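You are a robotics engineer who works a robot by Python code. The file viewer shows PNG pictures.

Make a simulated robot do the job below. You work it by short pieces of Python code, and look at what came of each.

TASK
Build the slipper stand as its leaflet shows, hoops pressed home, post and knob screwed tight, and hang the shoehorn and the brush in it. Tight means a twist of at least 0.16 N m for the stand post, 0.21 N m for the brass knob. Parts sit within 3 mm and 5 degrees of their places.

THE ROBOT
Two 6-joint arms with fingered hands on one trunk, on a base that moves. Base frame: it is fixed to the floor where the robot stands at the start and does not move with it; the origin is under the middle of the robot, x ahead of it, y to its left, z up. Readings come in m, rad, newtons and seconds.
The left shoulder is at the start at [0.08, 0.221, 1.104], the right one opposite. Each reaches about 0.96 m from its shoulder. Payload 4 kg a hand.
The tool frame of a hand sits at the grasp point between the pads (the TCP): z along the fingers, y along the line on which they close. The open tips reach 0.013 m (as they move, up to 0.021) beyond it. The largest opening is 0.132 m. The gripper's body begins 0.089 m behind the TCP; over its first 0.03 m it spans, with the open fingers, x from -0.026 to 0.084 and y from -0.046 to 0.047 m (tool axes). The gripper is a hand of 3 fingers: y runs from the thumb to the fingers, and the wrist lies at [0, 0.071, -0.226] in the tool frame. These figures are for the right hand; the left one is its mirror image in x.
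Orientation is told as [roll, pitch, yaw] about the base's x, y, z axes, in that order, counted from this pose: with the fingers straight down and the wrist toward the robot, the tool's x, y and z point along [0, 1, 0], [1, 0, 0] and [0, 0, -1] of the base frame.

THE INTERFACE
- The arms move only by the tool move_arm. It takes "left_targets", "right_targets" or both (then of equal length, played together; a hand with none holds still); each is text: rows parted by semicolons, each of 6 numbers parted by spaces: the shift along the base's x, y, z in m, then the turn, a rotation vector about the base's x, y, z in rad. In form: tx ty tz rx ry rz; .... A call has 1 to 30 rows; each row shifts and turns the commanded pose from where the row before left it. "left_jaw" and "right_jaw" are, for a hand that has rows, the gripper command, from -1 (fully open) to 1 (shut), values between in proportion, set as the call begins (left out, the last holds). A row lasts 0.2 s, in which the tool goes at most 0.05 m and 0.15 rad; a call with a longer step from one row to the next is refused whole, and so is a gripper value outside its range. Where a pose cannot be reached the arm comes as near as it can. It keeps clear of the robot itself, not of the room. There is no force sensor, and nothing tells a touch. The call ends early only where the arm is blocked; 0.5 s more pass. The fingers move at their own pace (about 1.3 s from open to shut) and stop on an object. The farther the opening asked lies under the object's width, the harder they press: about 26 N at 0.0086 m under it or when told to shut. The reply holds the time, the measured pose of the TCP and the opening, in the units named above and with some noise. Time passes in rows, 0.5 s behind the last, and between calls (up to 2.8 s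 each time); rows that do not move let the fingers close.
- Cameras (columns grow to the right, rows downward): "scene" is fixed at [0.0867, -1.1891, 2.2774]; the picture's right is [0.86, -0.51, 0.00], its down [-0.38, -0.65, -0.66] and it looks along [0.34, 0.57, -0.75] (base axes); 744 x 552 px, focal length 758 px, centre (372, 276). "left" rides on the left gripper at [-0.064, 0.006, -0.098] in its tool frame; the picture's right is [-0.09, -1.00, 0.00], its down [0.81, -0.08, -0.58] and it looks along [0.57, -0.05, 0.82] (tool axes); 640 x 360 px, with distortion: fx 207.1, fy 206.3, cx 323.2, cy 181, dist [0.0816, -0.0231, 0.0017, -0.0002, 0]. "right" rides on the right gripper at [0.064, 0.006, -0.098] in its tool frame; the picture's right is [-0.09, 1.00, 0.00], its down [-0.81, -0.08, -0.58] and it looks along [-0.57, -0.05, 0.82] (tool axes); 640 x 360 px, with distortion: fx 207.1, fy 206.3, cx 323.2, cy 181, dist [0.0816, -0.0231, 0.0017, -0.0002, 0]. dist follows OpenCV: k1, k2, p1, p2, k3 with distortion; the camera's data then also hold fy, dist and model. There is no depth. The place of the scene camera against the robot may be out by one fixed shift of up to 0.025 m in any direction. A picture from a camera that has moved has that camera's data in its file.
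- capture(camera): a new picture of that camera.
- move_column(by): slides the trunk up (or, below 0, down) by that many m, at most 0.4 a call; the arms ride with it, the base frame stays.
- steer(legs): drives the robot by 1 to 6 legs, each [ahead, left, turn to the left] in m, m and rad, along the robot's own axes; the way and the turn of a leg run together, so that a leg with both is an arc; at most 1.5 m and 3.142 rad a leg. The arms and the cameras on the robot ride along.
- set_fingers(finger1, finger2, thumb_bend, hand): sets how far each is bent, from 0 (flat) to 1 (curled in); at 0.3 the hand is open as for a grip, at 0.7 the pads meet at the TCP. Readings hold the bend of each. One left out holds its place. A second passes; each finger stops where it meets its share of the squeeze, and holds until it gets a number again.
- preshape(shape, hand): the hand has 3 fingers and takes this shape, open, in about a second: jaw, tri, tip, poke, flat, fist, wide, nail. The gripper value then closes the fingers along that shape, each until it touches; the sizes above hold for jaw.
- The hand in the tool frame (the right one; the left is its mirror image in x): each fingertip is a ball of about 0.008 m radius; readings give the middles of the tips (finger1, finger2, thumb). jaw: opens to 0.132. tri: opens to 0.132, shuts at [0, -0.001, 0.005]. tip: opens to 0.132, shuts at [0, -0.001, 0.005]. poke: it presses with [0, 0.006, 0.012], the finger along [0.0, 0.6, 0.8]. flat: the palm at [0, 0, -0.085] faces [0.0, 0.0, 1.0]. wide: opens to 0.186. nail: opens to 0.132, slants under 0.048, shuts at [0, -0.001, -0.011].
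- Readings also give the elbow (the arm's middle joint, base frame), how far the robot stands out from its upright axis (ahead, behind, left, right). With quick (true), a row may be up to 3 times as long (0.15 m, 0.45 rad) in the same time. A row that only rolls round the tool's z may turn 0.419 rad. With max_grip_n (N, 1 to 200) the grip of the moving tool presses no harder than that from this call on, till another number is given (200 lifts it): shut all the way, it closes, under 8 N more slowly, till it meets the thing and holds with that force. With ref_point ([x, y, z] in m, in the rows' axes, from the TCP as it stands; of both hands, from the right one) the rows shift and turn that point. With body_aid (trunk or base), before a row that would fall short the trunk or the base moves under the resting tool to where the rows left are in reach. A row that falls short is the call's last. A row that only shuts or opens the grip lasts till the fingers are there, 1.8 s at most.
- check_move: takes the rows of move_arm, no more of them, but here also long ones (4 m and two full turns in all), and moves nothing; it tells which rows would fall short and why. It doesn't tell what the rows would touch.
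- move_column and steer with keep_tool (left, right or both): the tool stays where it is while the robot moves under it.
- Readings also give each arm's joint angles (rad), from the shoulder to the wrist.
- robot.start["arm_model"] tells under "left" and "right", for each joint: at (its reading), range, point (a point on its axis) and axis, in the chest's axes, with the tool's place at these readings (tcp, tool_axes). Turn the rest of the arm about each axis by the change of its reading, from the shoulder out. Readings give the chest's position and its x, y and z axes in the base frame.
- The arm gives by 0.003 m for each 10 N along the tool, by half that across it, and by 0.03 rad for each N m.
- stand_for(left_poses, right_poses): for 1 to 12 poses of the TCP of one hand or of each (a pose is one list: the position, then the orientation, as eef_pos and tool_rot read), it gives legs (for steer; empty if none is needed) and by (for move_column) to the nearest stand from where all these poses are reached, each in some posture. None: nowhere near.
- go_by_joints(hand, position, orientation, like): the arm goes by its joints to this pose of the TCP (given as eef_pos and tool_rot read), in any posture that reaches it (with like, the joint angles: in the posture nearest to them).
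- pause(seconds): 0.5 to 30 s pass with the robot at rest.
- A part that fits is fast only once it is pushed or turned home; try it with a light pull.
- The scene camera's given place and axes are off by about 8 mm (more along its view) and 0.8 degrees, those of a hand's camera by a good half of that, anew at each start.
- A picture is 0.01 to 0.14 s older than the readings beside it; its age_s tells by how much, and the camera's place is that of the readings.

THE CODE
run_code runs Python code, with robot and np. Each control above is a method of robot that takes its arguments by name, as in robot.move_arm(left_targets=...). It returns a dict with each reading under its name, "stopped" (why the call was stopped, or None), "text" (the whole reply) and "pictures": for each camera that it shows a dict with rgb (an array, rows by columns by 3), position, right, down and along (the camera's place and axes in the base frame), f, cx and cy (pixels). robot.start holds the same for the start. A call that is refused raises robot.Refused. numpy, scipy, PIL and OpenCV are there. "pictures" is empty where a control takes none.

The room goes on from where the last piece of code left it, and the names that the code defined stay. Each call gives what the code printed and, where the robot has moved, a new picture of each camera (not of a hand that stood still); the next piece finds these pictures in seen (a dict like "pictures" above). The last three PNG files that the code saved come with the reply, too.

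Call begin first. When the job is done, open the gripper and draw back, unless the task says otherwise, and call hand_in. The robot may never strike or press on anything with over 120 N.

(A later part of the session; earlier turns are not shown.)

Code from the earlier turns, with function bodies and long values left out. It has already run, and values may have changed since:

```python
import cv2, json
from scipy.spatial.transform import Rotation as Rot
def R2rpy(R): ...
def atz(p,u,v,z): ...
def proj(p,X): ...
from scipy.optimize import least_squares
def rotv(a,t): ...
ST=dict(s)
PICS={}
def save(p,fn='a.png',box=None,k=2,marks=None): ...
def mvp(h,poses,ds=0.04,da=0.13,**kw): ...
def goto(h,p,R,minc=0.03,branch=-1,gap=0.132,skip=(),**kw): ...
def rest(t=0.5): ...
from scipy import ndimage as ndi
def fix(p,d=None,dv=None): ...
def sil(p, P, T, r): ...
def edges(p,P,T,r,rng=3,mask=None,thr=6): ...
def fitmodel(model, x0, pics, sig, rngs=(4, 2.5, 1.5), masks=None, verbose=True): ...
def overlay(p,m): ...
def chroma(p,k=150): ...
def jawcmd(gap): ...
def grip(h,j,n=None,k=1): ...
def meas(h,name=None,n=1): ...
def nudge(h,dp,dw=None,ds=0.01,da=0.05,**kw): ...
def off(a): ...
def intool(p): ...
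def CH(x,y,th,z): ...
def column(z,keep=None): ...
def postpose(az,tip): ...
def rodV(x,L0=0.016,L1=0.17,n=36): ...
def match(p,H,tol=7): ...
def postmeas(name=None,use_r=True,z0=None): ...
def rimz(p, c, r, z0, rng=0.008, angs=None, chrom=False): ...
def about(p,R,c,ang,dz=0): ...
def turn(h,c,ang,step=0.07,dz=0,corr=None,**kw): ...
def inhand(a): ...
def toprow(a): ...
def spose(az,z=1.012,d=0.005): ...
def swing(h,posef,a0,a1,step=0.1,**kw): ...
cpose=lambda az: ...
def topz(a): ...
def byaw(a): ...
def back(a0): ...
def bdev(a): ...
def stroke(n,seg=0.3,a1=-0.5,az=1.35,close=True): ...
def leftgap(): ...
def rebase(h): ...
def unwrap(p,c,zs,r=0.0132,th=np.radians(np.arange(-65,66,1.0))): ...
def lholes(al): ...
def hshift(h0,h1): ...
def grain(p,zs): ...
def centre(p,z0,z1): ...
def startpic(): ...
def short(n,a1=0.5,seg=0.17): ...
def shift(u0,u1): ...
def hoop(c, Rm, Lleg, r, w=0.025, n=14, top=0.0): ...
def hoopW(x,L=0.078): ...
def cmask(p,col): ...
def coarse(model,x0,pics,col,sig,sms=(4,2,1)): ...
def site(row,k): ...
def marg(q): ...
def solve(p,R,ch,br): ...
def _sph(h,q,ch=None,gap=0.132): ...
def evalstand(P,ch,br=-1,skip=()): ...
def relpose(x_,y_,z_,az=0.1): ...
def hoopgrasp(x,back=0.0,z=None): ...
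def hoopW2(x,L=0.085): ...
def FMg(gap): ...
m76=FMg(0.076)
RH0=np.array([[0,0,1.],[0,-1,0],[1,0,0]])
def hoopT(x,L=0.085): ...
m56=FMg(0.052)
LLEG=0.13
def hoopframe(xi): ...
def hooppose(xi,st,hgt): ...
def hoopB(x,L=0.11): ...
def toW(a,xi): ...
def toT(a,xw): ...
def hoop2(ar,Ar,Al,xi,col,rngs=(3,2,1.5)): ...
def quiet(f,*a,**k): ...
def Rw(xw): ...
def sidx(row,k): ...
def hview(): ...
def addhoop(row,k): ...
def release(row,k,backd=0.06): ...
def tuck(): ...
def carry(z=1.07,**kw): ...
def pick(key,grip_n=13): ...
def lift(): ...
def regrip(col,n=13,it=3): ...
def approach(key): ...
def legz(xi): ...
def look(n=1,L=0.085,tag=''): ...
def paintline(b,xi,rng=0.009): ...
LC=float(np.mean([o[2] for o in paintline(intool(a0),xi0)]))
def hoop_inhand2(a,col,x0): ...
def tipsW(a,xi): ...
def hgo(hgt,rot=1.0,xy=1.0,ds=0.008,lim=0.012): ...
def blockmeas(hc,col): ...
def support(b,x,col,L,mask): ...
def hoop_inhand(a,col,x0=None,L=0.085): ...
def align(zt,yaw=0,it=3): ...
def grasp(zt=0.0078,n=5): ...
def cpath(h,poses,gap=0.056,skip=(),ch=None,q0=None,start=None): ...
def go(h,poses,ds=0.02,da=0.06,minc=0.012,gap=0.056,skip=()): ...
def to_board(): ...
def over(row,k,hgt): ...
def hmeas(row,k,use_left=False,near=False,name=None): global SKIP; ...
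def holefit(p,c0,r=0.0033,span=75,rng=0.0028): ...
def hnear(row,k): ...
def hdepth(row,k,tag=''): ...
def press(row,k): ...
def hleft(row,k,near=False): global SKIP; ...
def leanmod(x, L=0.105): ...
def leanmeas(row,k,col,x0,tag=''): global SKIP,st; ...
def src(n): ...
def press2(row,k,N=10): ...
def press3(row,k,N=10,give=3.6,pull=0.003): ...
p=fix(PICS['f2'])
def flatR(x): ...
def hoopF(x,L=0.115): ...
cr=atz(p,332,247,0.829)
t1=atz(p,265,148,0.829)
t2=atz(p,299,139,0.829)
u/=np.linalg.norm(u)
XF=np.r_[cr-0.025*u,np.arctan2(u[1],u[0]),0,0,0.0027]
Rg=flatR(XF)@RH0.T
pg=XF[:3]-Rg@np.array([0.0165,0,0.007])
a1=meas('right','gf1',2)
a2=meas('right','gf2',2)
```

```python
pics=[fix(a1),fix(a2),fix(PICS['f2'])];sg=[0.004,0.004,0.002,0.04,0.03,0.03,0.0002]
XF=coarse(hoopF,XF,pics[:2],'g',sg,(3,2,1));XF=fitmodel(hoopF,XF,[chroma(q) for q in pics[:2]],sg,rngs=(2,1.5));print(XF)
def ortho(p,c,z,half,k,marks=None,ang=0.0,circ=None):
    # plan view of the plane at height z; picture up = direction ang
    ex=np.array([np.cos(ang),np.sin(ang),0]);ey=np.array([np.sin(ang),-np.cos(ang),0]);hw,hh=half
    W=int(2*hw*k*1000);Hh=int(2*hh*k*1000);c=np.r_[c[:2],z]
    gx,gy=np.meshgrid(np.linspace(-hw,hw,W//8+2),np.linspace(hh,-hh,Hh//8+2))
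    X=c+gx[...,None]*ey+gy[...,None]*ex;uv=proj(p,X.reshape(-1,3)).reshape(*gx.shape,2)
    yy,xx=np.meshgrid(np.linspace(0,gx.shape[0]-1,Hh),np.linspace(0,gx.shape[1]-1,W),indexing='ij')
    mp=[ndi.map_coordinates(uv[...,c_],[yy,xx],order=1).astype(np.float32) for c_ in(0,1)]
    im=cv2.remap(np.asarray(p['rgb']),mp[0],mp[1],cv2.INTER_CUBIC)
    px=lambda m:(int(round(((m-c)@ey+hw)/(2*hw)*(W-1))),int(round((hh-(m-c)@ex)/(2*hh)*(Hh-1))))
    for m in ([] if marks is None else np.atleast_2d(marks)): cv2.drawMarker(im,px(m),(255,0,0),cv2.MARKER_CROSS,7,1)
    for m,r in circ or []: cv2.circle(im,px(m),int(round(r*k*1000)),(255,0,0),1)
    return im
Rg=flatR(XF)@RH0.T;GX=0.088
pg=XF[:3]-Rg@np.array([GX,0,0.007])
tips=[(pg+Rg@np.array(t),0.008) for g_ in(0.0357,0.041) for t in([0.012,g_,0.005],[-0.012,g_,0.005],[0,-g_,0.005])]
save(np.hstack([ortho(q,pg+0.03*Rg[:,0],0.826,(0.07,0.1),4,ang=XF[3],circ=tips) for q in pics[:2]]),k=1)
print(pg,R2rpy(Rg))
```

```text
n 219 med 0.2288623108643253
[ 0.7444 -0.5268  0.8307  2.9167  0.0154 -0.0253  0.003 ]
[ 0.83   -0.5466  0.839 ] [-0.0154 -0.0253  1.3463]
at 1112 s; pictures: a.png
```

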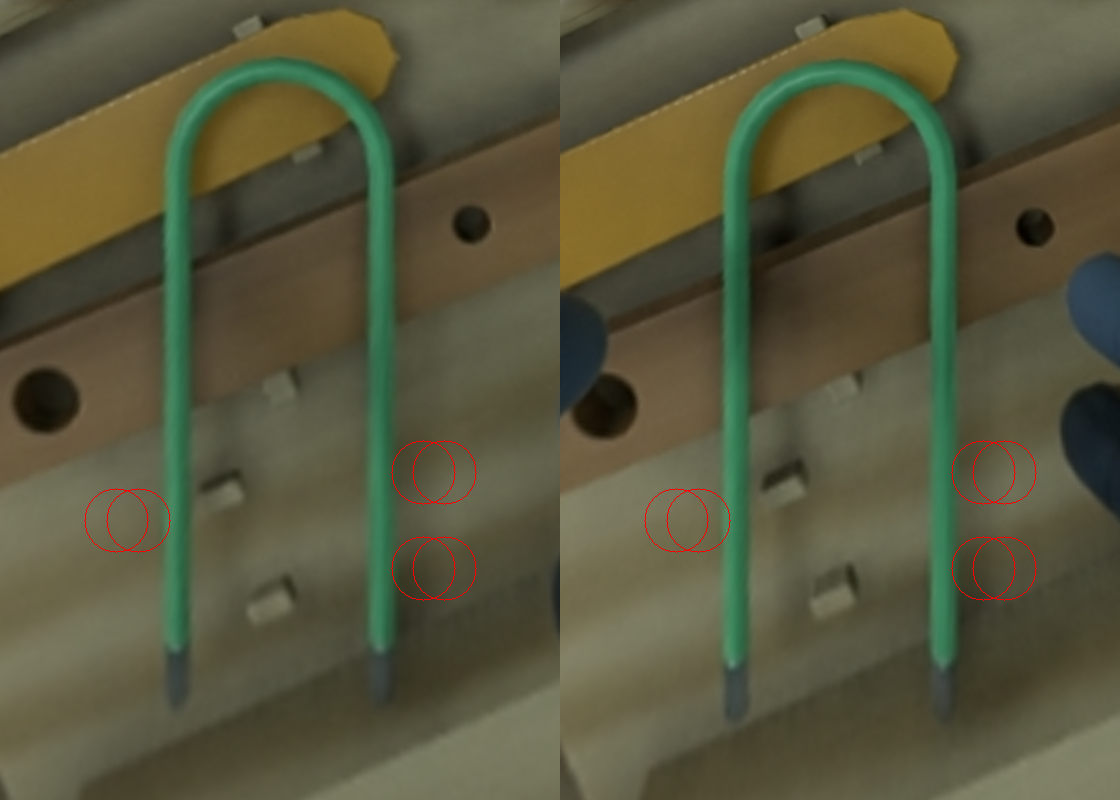

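```python
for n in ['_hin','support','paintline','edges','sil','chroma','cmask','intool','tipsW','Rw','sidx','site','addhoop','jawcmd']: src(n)
print(LC,LLEG,m56.shape)
save(np.hstack([m56*200,m76*200]).astype(np.uint8),k=1)
```

```text
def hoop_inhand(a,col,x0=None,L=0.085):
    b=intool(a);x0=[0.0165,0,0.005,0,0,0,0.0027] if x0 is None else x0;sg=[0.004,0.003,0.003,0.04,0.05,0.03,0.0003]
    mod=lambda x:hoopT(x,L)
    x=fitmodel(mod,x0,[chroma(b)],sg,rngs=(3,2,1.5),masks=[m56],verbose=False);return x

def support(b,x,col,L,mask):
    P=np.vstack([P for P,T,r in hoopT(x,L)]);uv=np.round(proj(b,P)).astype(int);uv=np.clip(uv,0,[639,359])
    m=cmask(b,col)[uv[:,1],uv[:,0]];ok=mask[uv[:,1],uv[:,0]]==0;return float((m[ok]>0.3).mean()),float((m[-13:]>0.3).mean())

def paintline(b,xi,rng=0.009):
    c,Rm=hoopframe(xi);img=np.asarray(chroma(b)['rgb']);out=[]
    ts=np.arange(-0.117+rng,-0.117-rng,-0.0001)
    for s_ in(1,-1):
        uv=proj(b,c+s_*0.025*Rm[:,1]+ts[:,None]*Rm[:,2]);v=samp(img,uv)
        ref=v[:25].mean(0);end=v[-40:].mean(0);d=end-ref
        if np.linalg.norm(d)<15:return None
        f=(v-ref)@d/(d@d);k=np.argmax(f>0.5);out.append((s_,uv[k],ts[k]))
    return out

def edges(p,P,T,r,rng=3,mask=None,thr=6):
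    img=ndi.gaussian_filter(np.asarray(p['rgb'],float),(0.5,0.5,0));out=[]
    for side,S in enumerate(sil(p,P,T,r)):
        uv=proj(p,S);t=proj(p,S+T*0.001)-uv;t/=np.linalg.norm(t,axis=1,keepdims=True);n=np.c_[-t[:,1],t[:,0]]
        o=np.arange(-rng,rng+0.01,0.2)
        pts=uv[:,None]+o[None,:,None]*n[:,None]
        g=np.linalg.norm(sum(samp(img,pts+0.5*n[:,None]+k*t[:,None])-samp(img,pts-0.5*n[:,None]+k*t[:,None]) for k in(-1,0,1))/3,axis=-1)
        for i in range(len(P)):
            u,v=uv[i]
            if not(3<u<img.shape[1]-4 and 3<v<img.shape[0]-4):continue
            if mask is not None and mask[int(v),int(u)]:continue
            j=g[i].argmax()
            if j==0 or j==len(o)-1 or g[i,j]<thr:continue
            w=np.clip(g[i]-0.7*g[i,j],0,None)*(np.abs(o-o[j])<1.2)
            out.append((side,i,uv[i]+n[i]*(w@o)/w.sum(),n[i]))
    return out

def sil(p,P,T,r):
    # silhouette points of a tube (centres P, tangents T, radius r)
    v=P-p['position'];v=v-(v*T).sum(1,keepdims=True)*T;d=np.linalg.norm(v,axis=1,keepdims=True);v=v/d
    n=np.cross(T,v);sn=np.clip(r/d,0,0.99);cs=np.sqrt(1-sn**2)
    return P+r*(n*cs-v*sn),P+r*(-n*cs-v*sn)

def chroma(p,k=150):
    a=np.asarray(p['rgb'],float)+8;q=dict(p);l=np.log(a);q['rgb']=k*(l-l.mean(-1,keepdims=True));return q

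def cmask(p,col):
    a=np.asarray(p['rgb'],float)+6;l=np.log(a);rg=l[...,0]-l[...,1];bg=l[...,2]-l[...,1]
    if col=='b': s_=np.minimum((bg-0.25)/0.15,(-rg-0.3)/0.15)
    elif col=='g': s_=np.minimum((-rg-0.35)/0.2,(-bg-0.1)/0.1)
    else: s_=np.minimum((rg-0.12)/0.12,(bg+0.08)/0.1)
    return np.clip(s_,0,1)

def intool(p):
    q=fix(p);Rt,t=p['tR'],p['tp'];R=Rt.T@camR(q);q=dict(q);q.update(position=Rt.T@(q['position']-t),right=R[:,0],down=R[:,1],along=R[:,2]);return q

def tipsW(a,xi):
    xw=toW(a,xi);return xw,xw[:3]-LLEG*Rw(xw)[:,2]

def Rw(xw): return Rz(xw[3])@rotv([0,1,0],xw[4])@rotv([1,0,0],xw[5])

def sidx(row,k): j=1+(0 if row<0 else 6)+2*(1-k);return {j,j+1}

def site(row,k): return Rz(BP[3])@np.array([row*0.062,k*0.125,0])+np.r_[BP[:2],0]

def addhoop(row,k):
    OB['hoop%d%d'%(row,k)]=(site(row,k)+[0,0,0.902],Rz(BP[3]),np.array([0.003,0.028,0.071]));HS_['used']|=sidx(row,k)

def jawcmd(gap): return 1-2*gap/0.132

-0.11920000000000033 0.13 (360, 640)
at 1112 s; pictures: a.png
```

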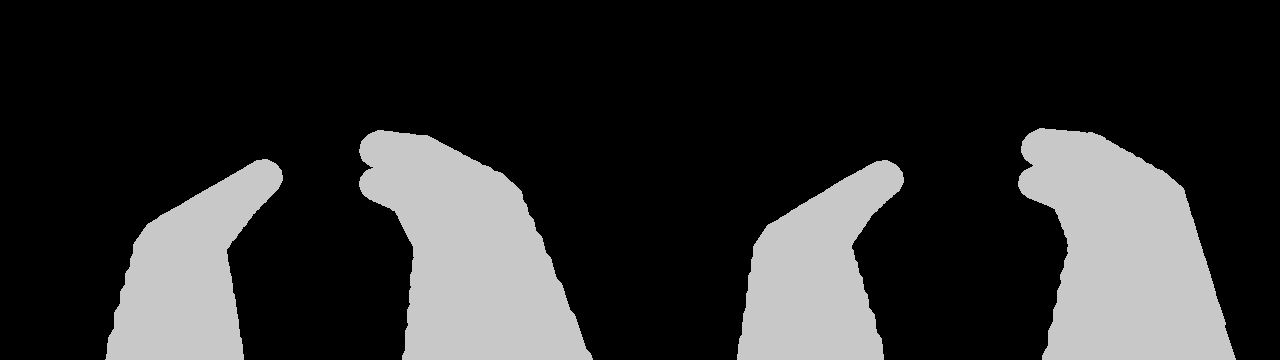

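```python
def legT(x,t0=-0.112,t1=-0.02,n=24):
    c,Rm=hoopframe(x);e,u=Rm[:,1],Rm[:,2];t=np.linspace(t0,t1,n)[:,None]
    return [(c+s_*0.025*e+t*u,np.tile(u,(n,1)),x[6]) for s_ in(1,-1)]
def legfit(a,col,x0,mask=None,co=False):
    b=intool(a);cb=chroma(b);mask=m56 if mask is None else mask;x=np.array(x0,float);x0=x.copy()
    sg=np.array([0.004,0.004,0.004,0.03,0.04,0.04,0.0003])
    if co: x=coarse(legT,x,[b],col,[0.0001,0.004,0.004,0.02,0.03,0.04,0.0001],(4,2,1))
    for rng in(3,2,1.5):
        E=[edges(cb,P,T,r,rng,mask) for P,T,r in legT(x)];pl=paintline(b,x,0.007)
        def rs(x):
            o=[]
            for (P,T,r),ee in zip(legT(x),E):
                if not ee:continue
                uv=[proj(b,S) for S in sil(b,P,T,r)];o.append([(uv[sd][i]-u)@n/0.3 for sd,i,u,n in ee])
            c,Rm=hoopframe(x)
            for s_,u,_ in pl or []:o.append([(proj(b,c+s_*0.025*Rm[:,1]+LC*Rm[:,2])[0,1]-u[1])/0.2])
            o.append((x-x0)/sg);return np.concatenate(o)
        ff=least_squares(rs,x,x_scale=sg,loss='soft_l1');x=ff.x
    c,Rm=hoopframe(x);g0=c-c[0]/Rm[0,2]*Rm[:,2]
    print('n',len(ff.fun),'med %.2f'%(np.median(np.abs(ff.fun))*0.3),'pl',pl is not None,'legz',legz(x),'x',round(x[0]*1000,1),'y0',round(g0[1]*1000,1),'rot',x[3:6].round(3),'gap',ST['right_finger_gap'])
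    return x,g0
XF0=XF.copy();XF0[4:6]=0;XF0[2]=0.8295;GX=0.080
Rg=flatR(XF0)@RH0.T;pg=XF0[:3]-Rg@np.array([GX,0,0.0072])
grip('right',jawcmd(0.070))
mvp('right',[(pg+[0,0,0.04],Rg),(pg+[0,0,0.014],Rg)],0.015)
a=meas('right','gf3',2)
Rm=a['tR'].T@flatR(XF0);xi=np.r_[a['tR'].T@(XF0[:3]-a['tp']),Rot.from_matrix(RH0.T@Rm).as_euler('ZYX'),0.0028];print(xi,legz(xi))
xi,g0=legfit(a,'g',xi,m76,True);save(a,k=2,marks=overlay(intool(a),legT(xi,-0.1192)))
```

```text
[ 0.0778  0.0001  0.0219  0.0035  0.0006 -0.0021  0.0028] [21.7 21.9 21.9]
n 105 med 0.26 pl True legz [21.2 21.1 21.3] x 79.4 y0 -0.5 rot [ 0.001 -0.008 -0.001] gap 0.0697
at 1116 s; pictures: scene, right, a.png
```

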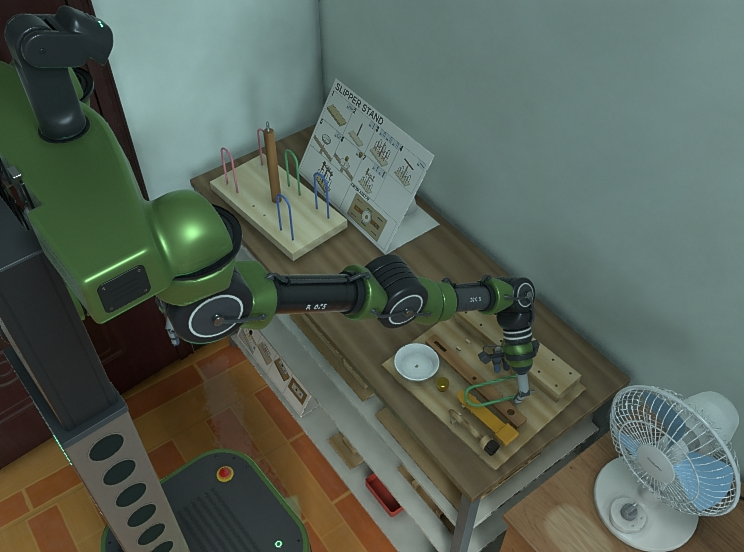

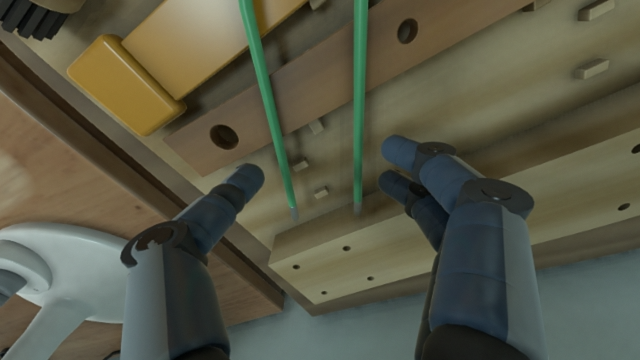

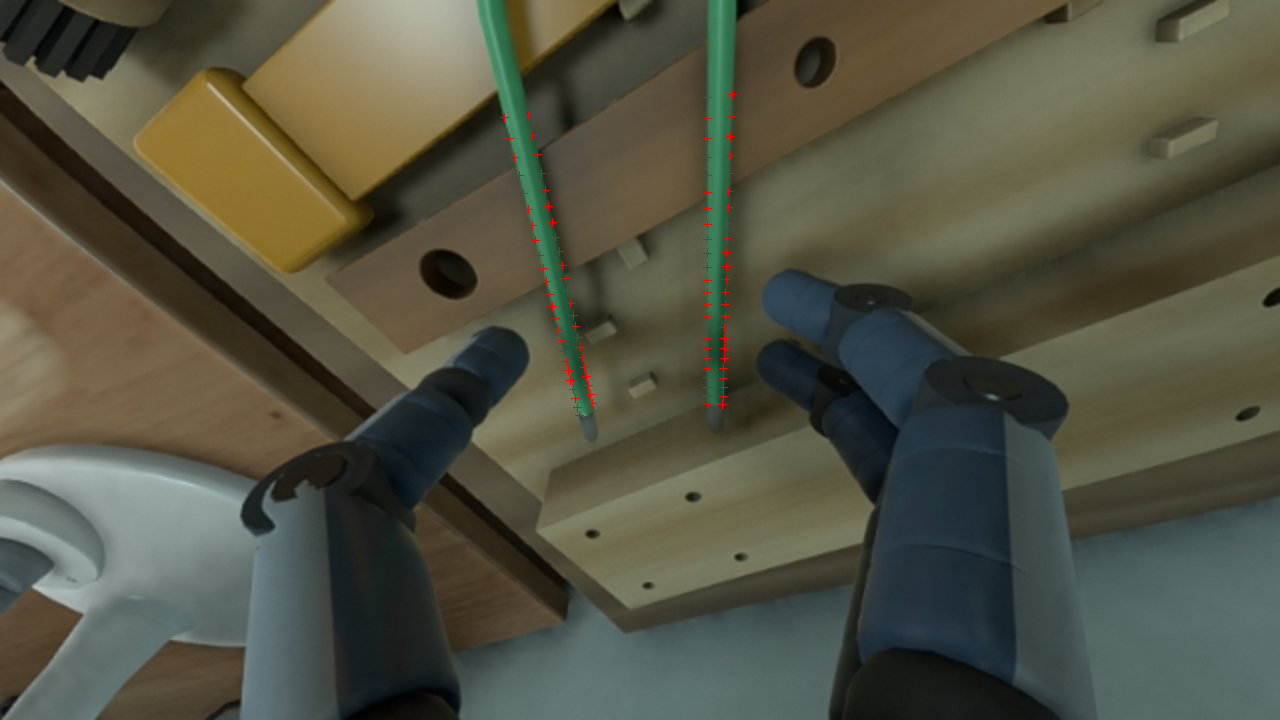

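```python
def lalign(xi,g0,a,zt=0.0070,it=3,mask=None):
    for i in range(it):
        d=np.array([xi[0]-GX,g0[1]-0.0002,g0[2]-zt])
        if abs(d[2])<0.0005 and abs(d[1])<0.001:break
        if np.linalg.norm(d)<0.003: d*=0.7
        nudge('right',a['tR']@d,ds=0.005);xi=xi.copy();xi[:3]-=d
        a=meas('right',None,2);xi,g0=legfit(a,'g',xi,mask)
    return xi,g0,a
grip('right',jawcmd(0.065))
xi,g0,a=lalign(xi,g0,a)
save(a,k=2,marks=overlay(intool(a),legT(xi,-0.1192)))
```

```text
Traceback (most recent call last):
  File "code145", line 6, in lalign
    nudge('right',a['tR']@d,ds=0.005);xi=xi.copy();xi[:3]-=d
    ~~~~~^^^^^^^^^^^^^^^^^^^^^^^^^^^^
  File "code42", line 6, in nudge
    p,R=CMD[h];return mvp(h,[(p+np.array(dp,float),R if dw is None else Rot.from_rotvec(dw).as_matrix()@R)],ds,da,**kw)
                      ~~~^^^^^^^^^^^^^^^^^^^^^^^^^^^^^^^^^^^^^^^^^^^^^^^^^^^^^^^^^^^^^^^^^^^^^^^^^^^^^^^^^^^^^^^^^^^^^^
  File "code9", line 18, in mvp
    def mvp(h,poses,ds=0.04,da=0.13,**kw): return runrows(h,mkrows(CMD[h],poses,ds,da),**kw)
                                                  ~~~~~~~^^^^^^^^^^^^^^^^^^^^^^^^^^^^^^^^^^^
  File "code16", line 18, in runrows
    sync(h);raise Exception('fell short %s %s'%(r.get('stopped'),e))
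            ^^^^^^^^^^^^^^^^^^^^^^^^^^^^^^^^^^^^^^^^^^^^^^^^^^^^^^^^
Exception: fell short None (array([-0.0031,  0.0021,  0.0151]), array([ 0.0046, -0.0021, -0.0019]))
at 1117 s; pictures: scene, right
```

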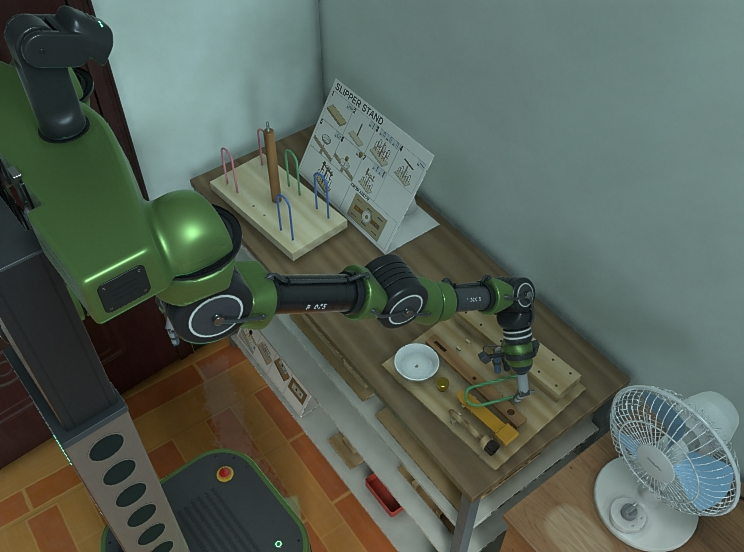

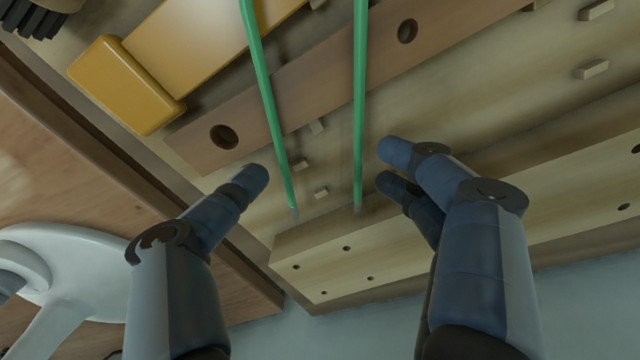

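```python
print(ST['right_joint angles'],ST['chest position']);print(ST['text'][-600:] if 'text' in ST else '')
bx,by,bt=ST['robot x, y, heading']
for cz in (1.45,1.40,1.37,1.34):
    ch=CH(bx,by,bt,cz);print(cz,[None if q is None else q.round(2) for q in (solve(pg,Rg,ch,-1),solve(pg+[0,0,0.12],Rg,ch,-1))])
```

```text
[0.175, 0.932, 0.0, 0.202, -0.688, -1.377, -1.115] [0.0999, -0.275, 1.4497]
9, 0.0396, 0.0063], [-0.0006, -0.0405, 0.0033]]
right_joint angles: [0.175, 0.932, 0.0, 0.202, -0.688, -1.377, -1.115]
right_elbow: [0.5378, -0.4762, 1.2571]
right hand out of reach, approached as far as the arm can: row 1 (row 1: the arm is stretched; short by 0.006 m and 0.0 rad)
right joints allow a turn about the tool's z of: [0.0, 0.0]
trunk travel left (down, up): [-0.703, 0.137]
robot x, y, heading: [0.0962, -0.277, 0.18]
stands out: [0.743, 0.29, 0.293, 0.465]
chest position: [0.0999, -0.275, 1.4497]
chest axes: [[0.9839, 0.1787, -0.0019], [-0.1787, 0.9839, 0.0004], [0.0019, 0.0, 1.0]]
1.45 [None, array([ 0.17,  0.74,  0.  ,  0.88, -0.69, -1.76, -1.43])]
1.4 [array([ 0.17,  0.82,  0.  ,  0.54, -0.68, -1.55, -1.26]), array([ 0.17,  0.75,  0.  ,  1.02, -0.72, -1.87, -1.52])]
1.37 [array([ 0.17,  0.77,  0.  ,  0.72, -0.68, -1.66, -1.34]), array([ 0.17,  0.76,  0.  ,  1.09, -0.73, -1.93, -1.58])]
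1.34 [array([ 0.17,  0.75,  0.  ,  0.85, -0.69, -1.74, -1.41]), array([ 0.17,  0.78,  0.  ,  1.14, -0.75, -1.98, -1.63])]
at 1117 s; pictures: none, as the robot has not moved
```

```python
rebase('right');nudge('right',[0,0,0.10],ds=0.025);column(1.38)
mvp('right',[(pg+[0,0,0.03],Rg),(pg+[0,0,0.014],Rg)],0.015)
a=meas('right','gf3',2)
Rm=a['tR'].T@flatR(XF0);xi=np.r_[a['tR'].T@(XF0[:3]-a['tp']),Rot.from_matrix(RH0.T@Rm).as_euler('ZYX'),0.0028];print(xi,legz(xi))
xi,g0=legfit(a,'g',xi,m76,True)
xi,g0,a=lalign(xi,g0,a)
save(a,k=2,marks=overlay(intool(a),legT(xi,-0.1192)));print(off(a),ST['right_joint angles'])
```

```text
[ 0.0807 -0.0011  0.0226 -0.0062  0.0045 -0.0009  0.0028] [22.4 22.1 22. ]
n 105 med 0.21 pl True legz [20.5 19.7 19.8] x 82.5 y0 0.8 rot [-0.015 -0.002 -0.002] gap 0.064
n 90 med 0.15 pl True legz [6.9 6.2 6.1] x 79.6 y0 0.4 rot [-0.014  0.006 -0.003] gap 0.064
n 90 med 0.19 pl True legz [6.8 6.2 6. ] x 79.8 y0 -0.1 rot [-0.013  0.008 -0.003] gap 0.064
n 90 med 0.18 pl True legz [6.8 6.2 6.1] x 79.7 y0 -0.1 rot [-0.012  0.007 -0.002] gap 0.064
(array([-0.7,  0. , -0.2]), array([-5.2,  6.4, -1.1])) [0.173, 0.744, 0.0, 0.744, -0.682, -1.658, -1.339]
at 1126 s; pictures: scene, right, left, a.png
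```

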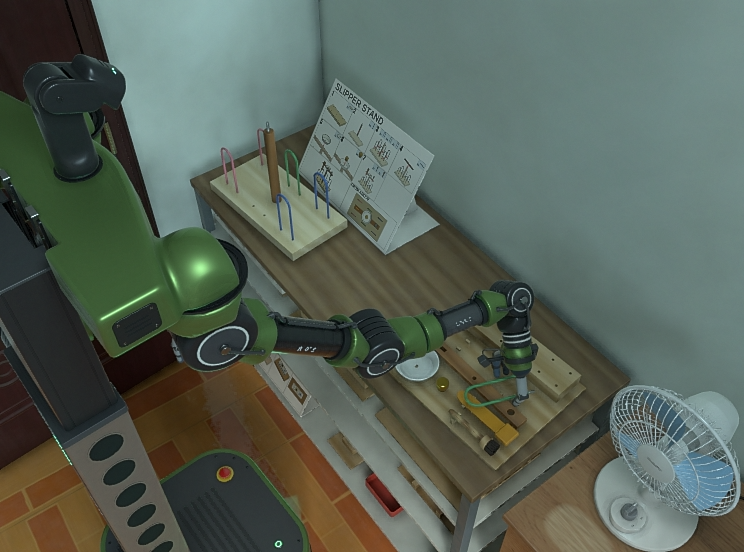

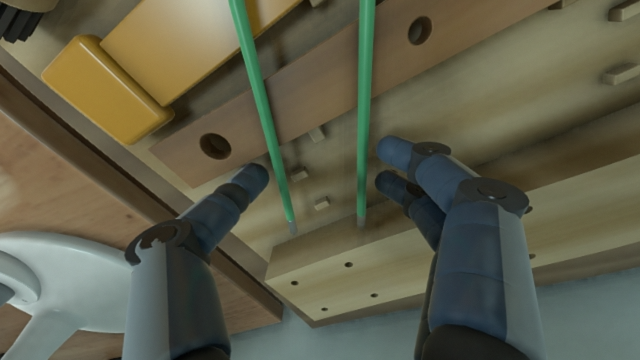

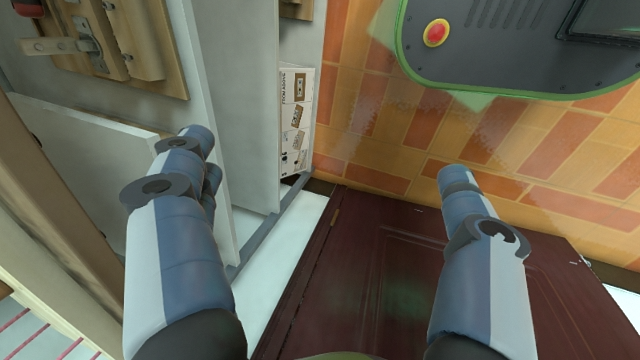

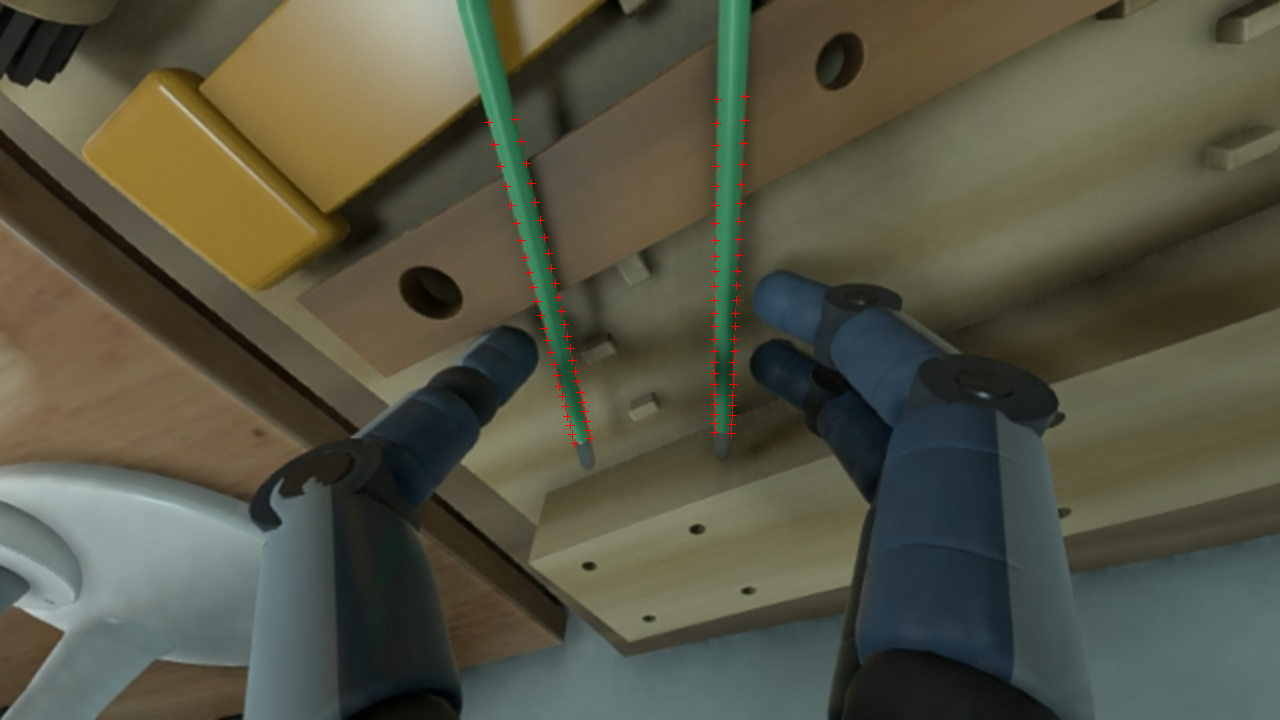

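```python
grip('right',1,5);a=meas('right',None,2);xi,g0=legfit(a,'g',xi)
if 0.0495<ST['right_finger_gap']<0.054 and legz(xi).min()>4.6:
    nudge('right',[0,0,0.005],ds=0.002);a=meas('right',None,2);xi,g0=legfit(a,'g',xi)
    rest(3);a=meas('right',None,2);xi,g0=legfit(a,'g',xi)
save(a,k=2,marks=overlay(intool(a),legT(xi,-0.1192)))
```

```text
n 90 med 0.15 pl True legz [6.9 6.2 6.1] x 79.5 y0 0.2 rot [-0.015  0.006 -0.007] gap 0.0519
n 90 med 0.23 pl True legz [7.7 7.4 6. ] x 79.4 y0 0.1 rot [-0.02   0.059 -0.008] gap 0.0521
n 90 med 0.21 pl True legz [7.6 7.3 5.8] x 79.5 y0 0.1 rot [-0.021  0.062 -0.008] gap 0.0521
at 1133 s; pictures: scene, right, a.png
```

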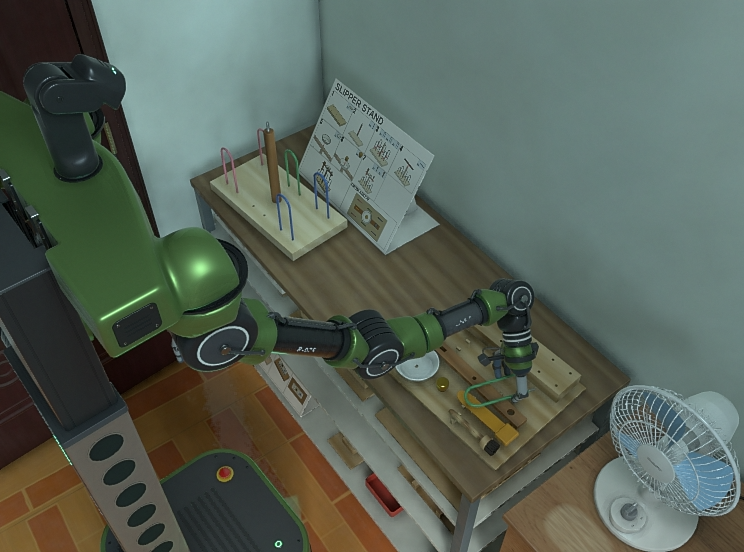

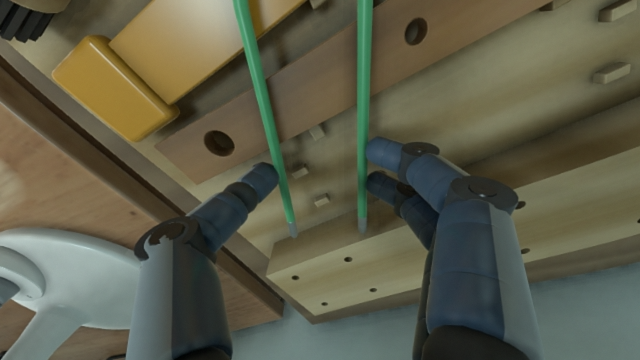

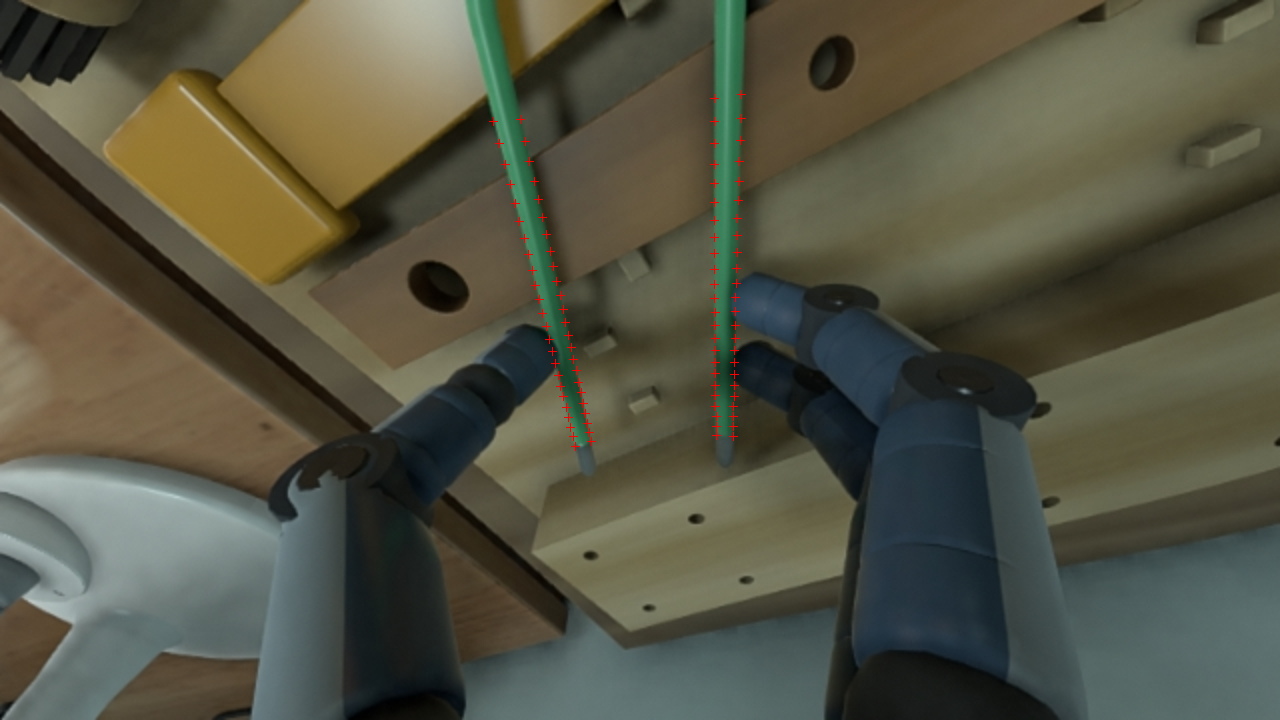

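```python
for i in range(3):
    nudge('right',[0,0,0.003],ds=0.002);a=meas('right',None,2);xi,g0=legfit(a,'g',xi)
    if xi[4]>0.13 or legz(xi).min()<4.6 or legz(xi).max()>9.5:break
print(a['tp'][2]-pg[2])
```

```text
n 91 med 0.20 pl True legz [8.2 8.4 6.1] x 79.3 y0 0.1 rot [-0.02   0.096 -0.008] gap 0.0517
n 92 med 0.23 pl True legz [8.9 9.6 5.8] x 79.1 y0 -0.0 rot [-0.024  0.157 -0.005] gap 0.0515
0.014215456449534036
at 1136 s; pictures: scene, right
```

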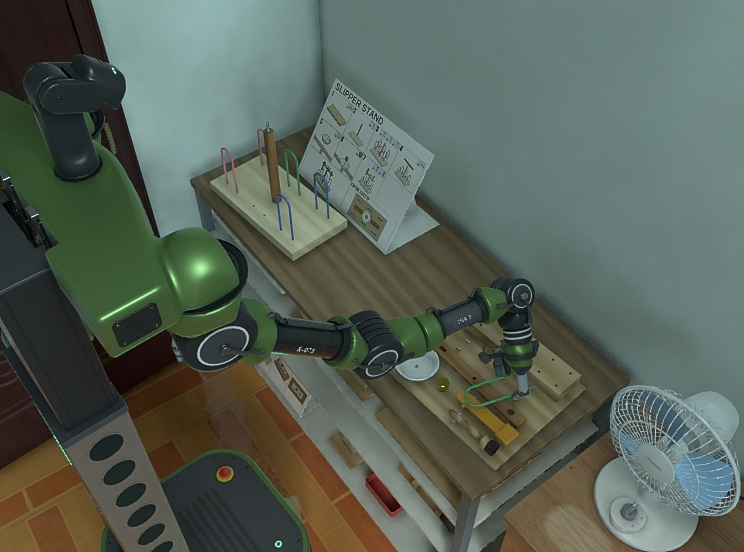

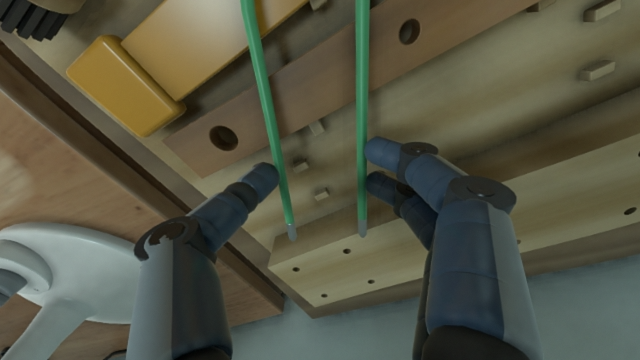

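```python
print({k:v for k,v in ST.items() if 'right' in k and ('tip' in k or 'bend' in k or 'finger' in k)})
for i in range(3):
    nudge('right',[0,0,-0.0037],ds=0.002);a=meas('right',None,1);xi,g0=legfit(a,'g',xi)
print(a['tp'][2]-pg[2])
```

```text
{'right_finger_gap': 0.0515, 'right_bend': [0.55, 0.54, 0.54], 'right_fingertips': [[0.0124, 0.0331, 0.0047], [-0.0121, 0.0343, 0.0056], [0.0002, -0.0345, 0.0048]]}
n 92 med 0.22 pl True legz [8.9 8.9 6.3] x 79.5 y0 -0.0 rot [-0.026  0.107 -0.001] gap 0.0513
n 50 med 0.33 pl False legz [10.7  8.8  8.4] x 79.4 y0 -0.7 rot [-0.042  0.019  0.026] gap 0.0394
n 51 med 0.25 pl False legz [11.   8.6  8.8] x 79.3 y0 -0.8 rot [-0.047 -0.004  0.028] gap 0.039
0.0043389145544329155
at 1140 s; pictures: scene, right
```

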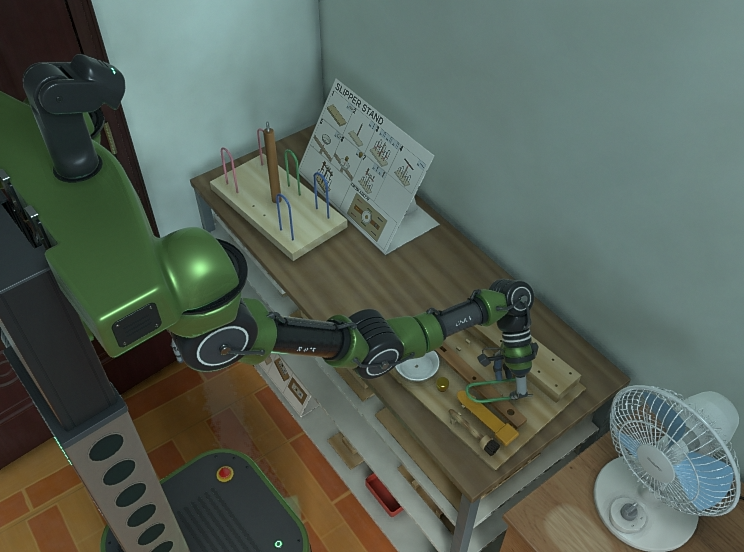

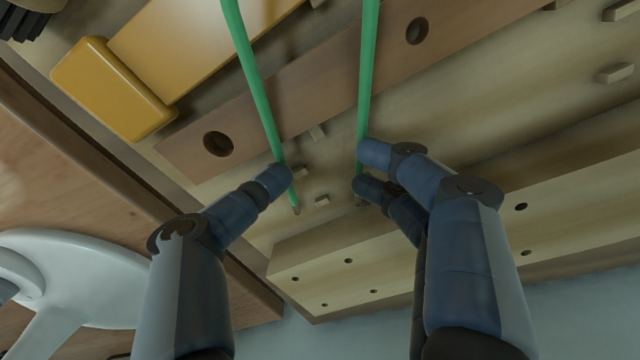

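```python
for g_ in (0.044,0.049,0.054,0.066):
    grip('right',jawcmd(g_));print(ST['right_finger_gap'])
nudge('right',[0,0,0.035],ds=0.01);a=meas('right','gf4',2);save(a,k=2)
```

```text
0.046
0.0504
0.0542
0.0652
at 1145 s; pictures: scene, right, a.png
```

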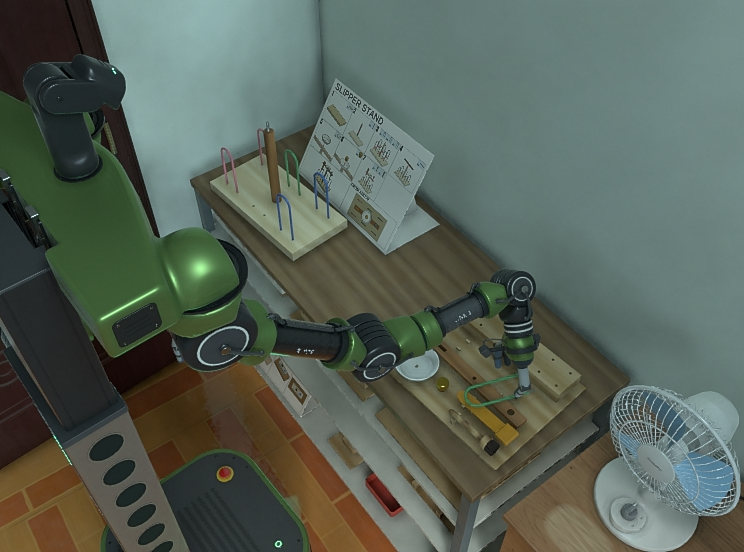

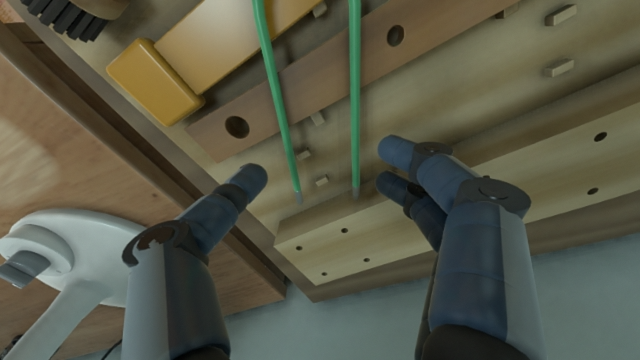

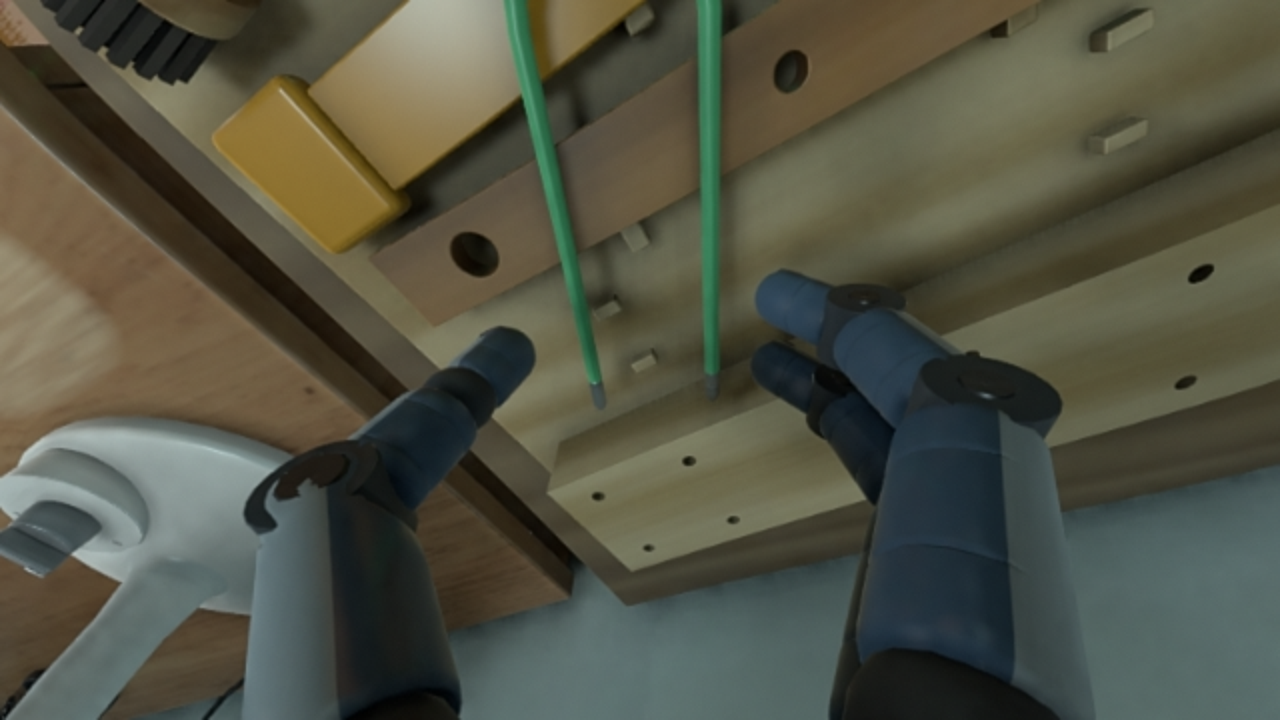

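```python
Rm=a['tR'].T@flatR(XF0);xi=np.r_[a['tR'].T@(XF0[:3]-a['tp']),Rot.from_matrix(RH0.T@Rm).as_euler('ZYX'),0.0028];print(xi,legz(xi))
xi,g0=legfit(a,'g',xi,m76,True)
def xi2W(a,xi):
    c,Rm=hoopframe(xi);return a['tp']+a['tR']@c,a['tR']@Rm
def W2xi(a,c,Rm): return np.r_[a['tR'].T@(c-a['tp']),Rot.from_matrix(RH0.T@a['tR'].T@Rm).as_euler('ZYX'),0.0028]
c_,Rm=xi2W(a,xi);print(c_,Rm[:,2],np.arctan2(Rm[1,2],Rm[0,2]))
XF1=np.r_[c_[:2],0.8295,np.arctan2(Rm[1,2],Rm[0,2]),0,0,0.0028];GX=0.0755
Rg=flatR(XF1)@rotv([0,1,0],0.06)@RH0.T
pg=XF1[:3]-GX*flatR(XF1)[:,2]-0.0055*Rg[:,2]
print(W2xi({'tp':pg,'tR':Rg},XF1[:3],flatR(XF1)),legz(W2xi({'tp':pg,'tR':Rg},XF1[:3],flatR(XF1))))
grip('right',jawcmd(0.063))
rebase('right');mvp('right',[(pg+[0,0,0.012],Rg)],0.01)
a=meas('right',None,2);xi,g0=legfit(a,'g',W2xi(a,XF1[:3],flatR(XF1)),m76,True)
tips=[(pg+Rg@np.array(t),0.008) for g_ in(0.0357,0.04) for t in([0.012,g_,0.005],[-0.012,g_,0.005],[0,-g_,0.005])]
save(ortho(fix(PICS['gf4']),pg,0.826,(0.07,0.05),6,ang=XF1[3],circ=tips),k=1)
```

```text
[ 0.0756 -0.0002  0.0439 -0.0055  0.0037 -0.0009  0.0028] [43.7 43.5 43.4]
n 105 med 0.20 pl True legz [42.9 41.9 42. ] x 78.7 y0 0.4 rot [-0.02  -0.006 -0.014] gap 0.0652
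[ 0.7413 -0.5266  0.8314] [-0.9776  0.2101  0.01  ] 2.9299316034240843
[ 0.0754 -0.      0.001   0.     -0.06    0.      0.0028] [5.5 4.8 6.2]
n 105 med 0.23 pl True legz [16.7 16.1 17.7] x 75.4 y0 0.1 rot [ 0.004 -0.067  0.001] gap 0.0628
at 1148 s; pictures: scene, right, a.png
```

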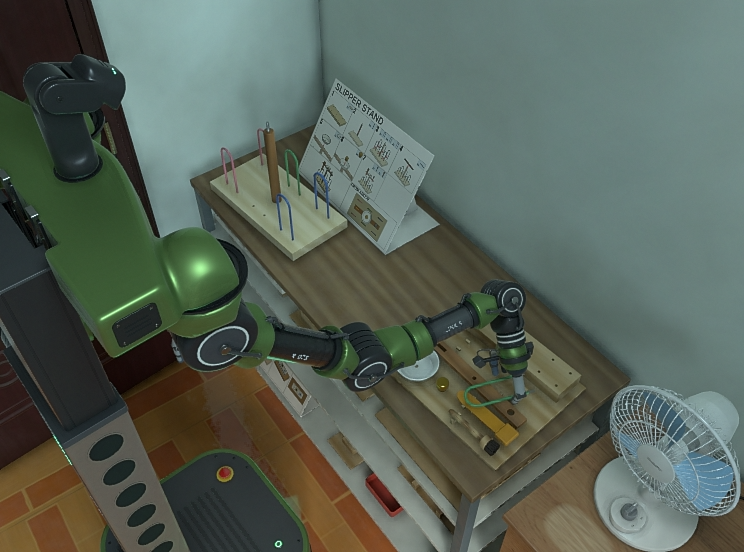

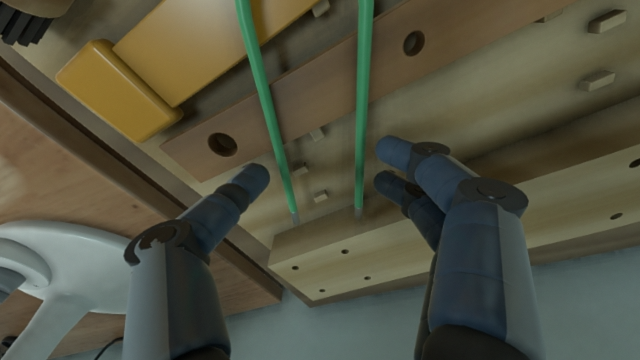

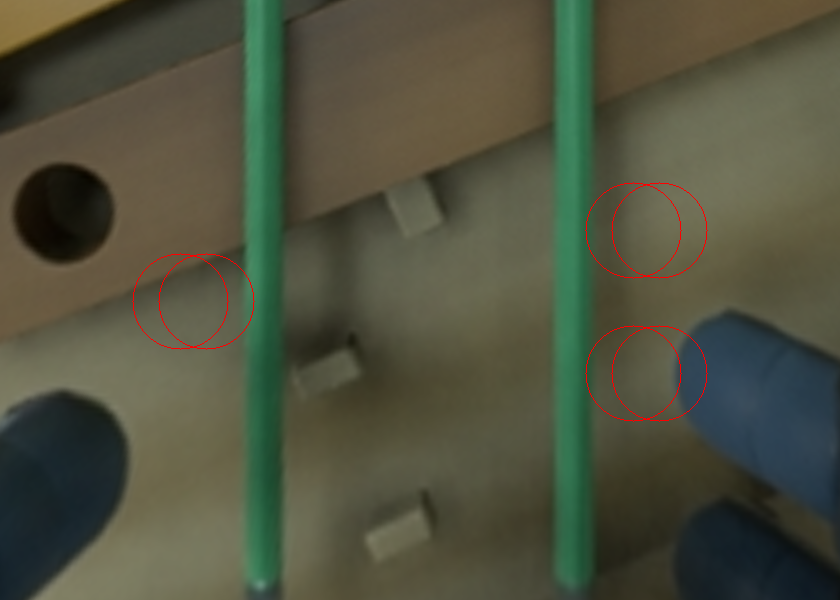

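```python
GX=0.080
nudge('right',a['tR']@np.array([xi[0]-GX,0,0]),ds=0.005);a=meas('right',None,1);xi[0]=GX;xi,g0=legfit(a,'g',xi)
xi,g0,a=lalign(xi,g0,a,0.0055)
if abs(g0[2]-0.0055)<0.0008:
    grip('right',1,5);a=meas('right',None,2);xi,g0=legfit(a,'g',xi)
    if 0.0495<ST['right_finger_gap']<0.054:
        grip('right',1,10);a=meas('right',None,2);xi,g0=legfit(a,'g',xi)
        if 0.049<ST['right_finger_gap']<0.054:
            for i in range(2):
                nudge('right',[0,0,0.003],ds=0.002);a=meas('right',None,2);xi,g0=legfit(a,'g',xi)
                if xi[4]>0.03 or legz(xi).min()<3.5:break
print(a['tp'][2]-pg[2],ST['right_fingertips'])
```

```text
n 93 med 0.17 pl True legz [16.6 15.6 17. ] x 81.3 y0 0.1 rot [-0.007 -0.059  0.001] gap 0.0628
n 90 med 0.17 pl True legz [5.7 4.9 6.3] x 80.4 y0 0.2 rot [-0.002 -0.058  0.   ] gap 0.0628
n 90 med 0.14 pl True legz [5.9 4.9 6.4] x 80.2 y0 0.2 rot [-0.004 -0.061  0.001] gap 0.0524
n 90 med 0.14 pl True legz [6.  5.1 6.6] x 80.3 y0 0.4 rot [-0.003 -0.062 -0.   ] gap 0.0512
n 90 med 0.18 pl True legz [6.5 5.9 6.4] x 80.6 y0 0.5 rot [-0.007 -0.018  0.002] gap 0.051
n 90 med 0.14 pl True legz [6.4 5.9 6.2] x 80.8 y0 0.4 rot [-0.007 -0.014  0.002] gap 0.051
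0.009234918986823937 [[0.0122, 0.033, 0.0059], [-0.0125, 0.0344, 0.005], [-0.0002, -0.0339, 0.0043]]
at 1156 s; pictures: scene, right
```

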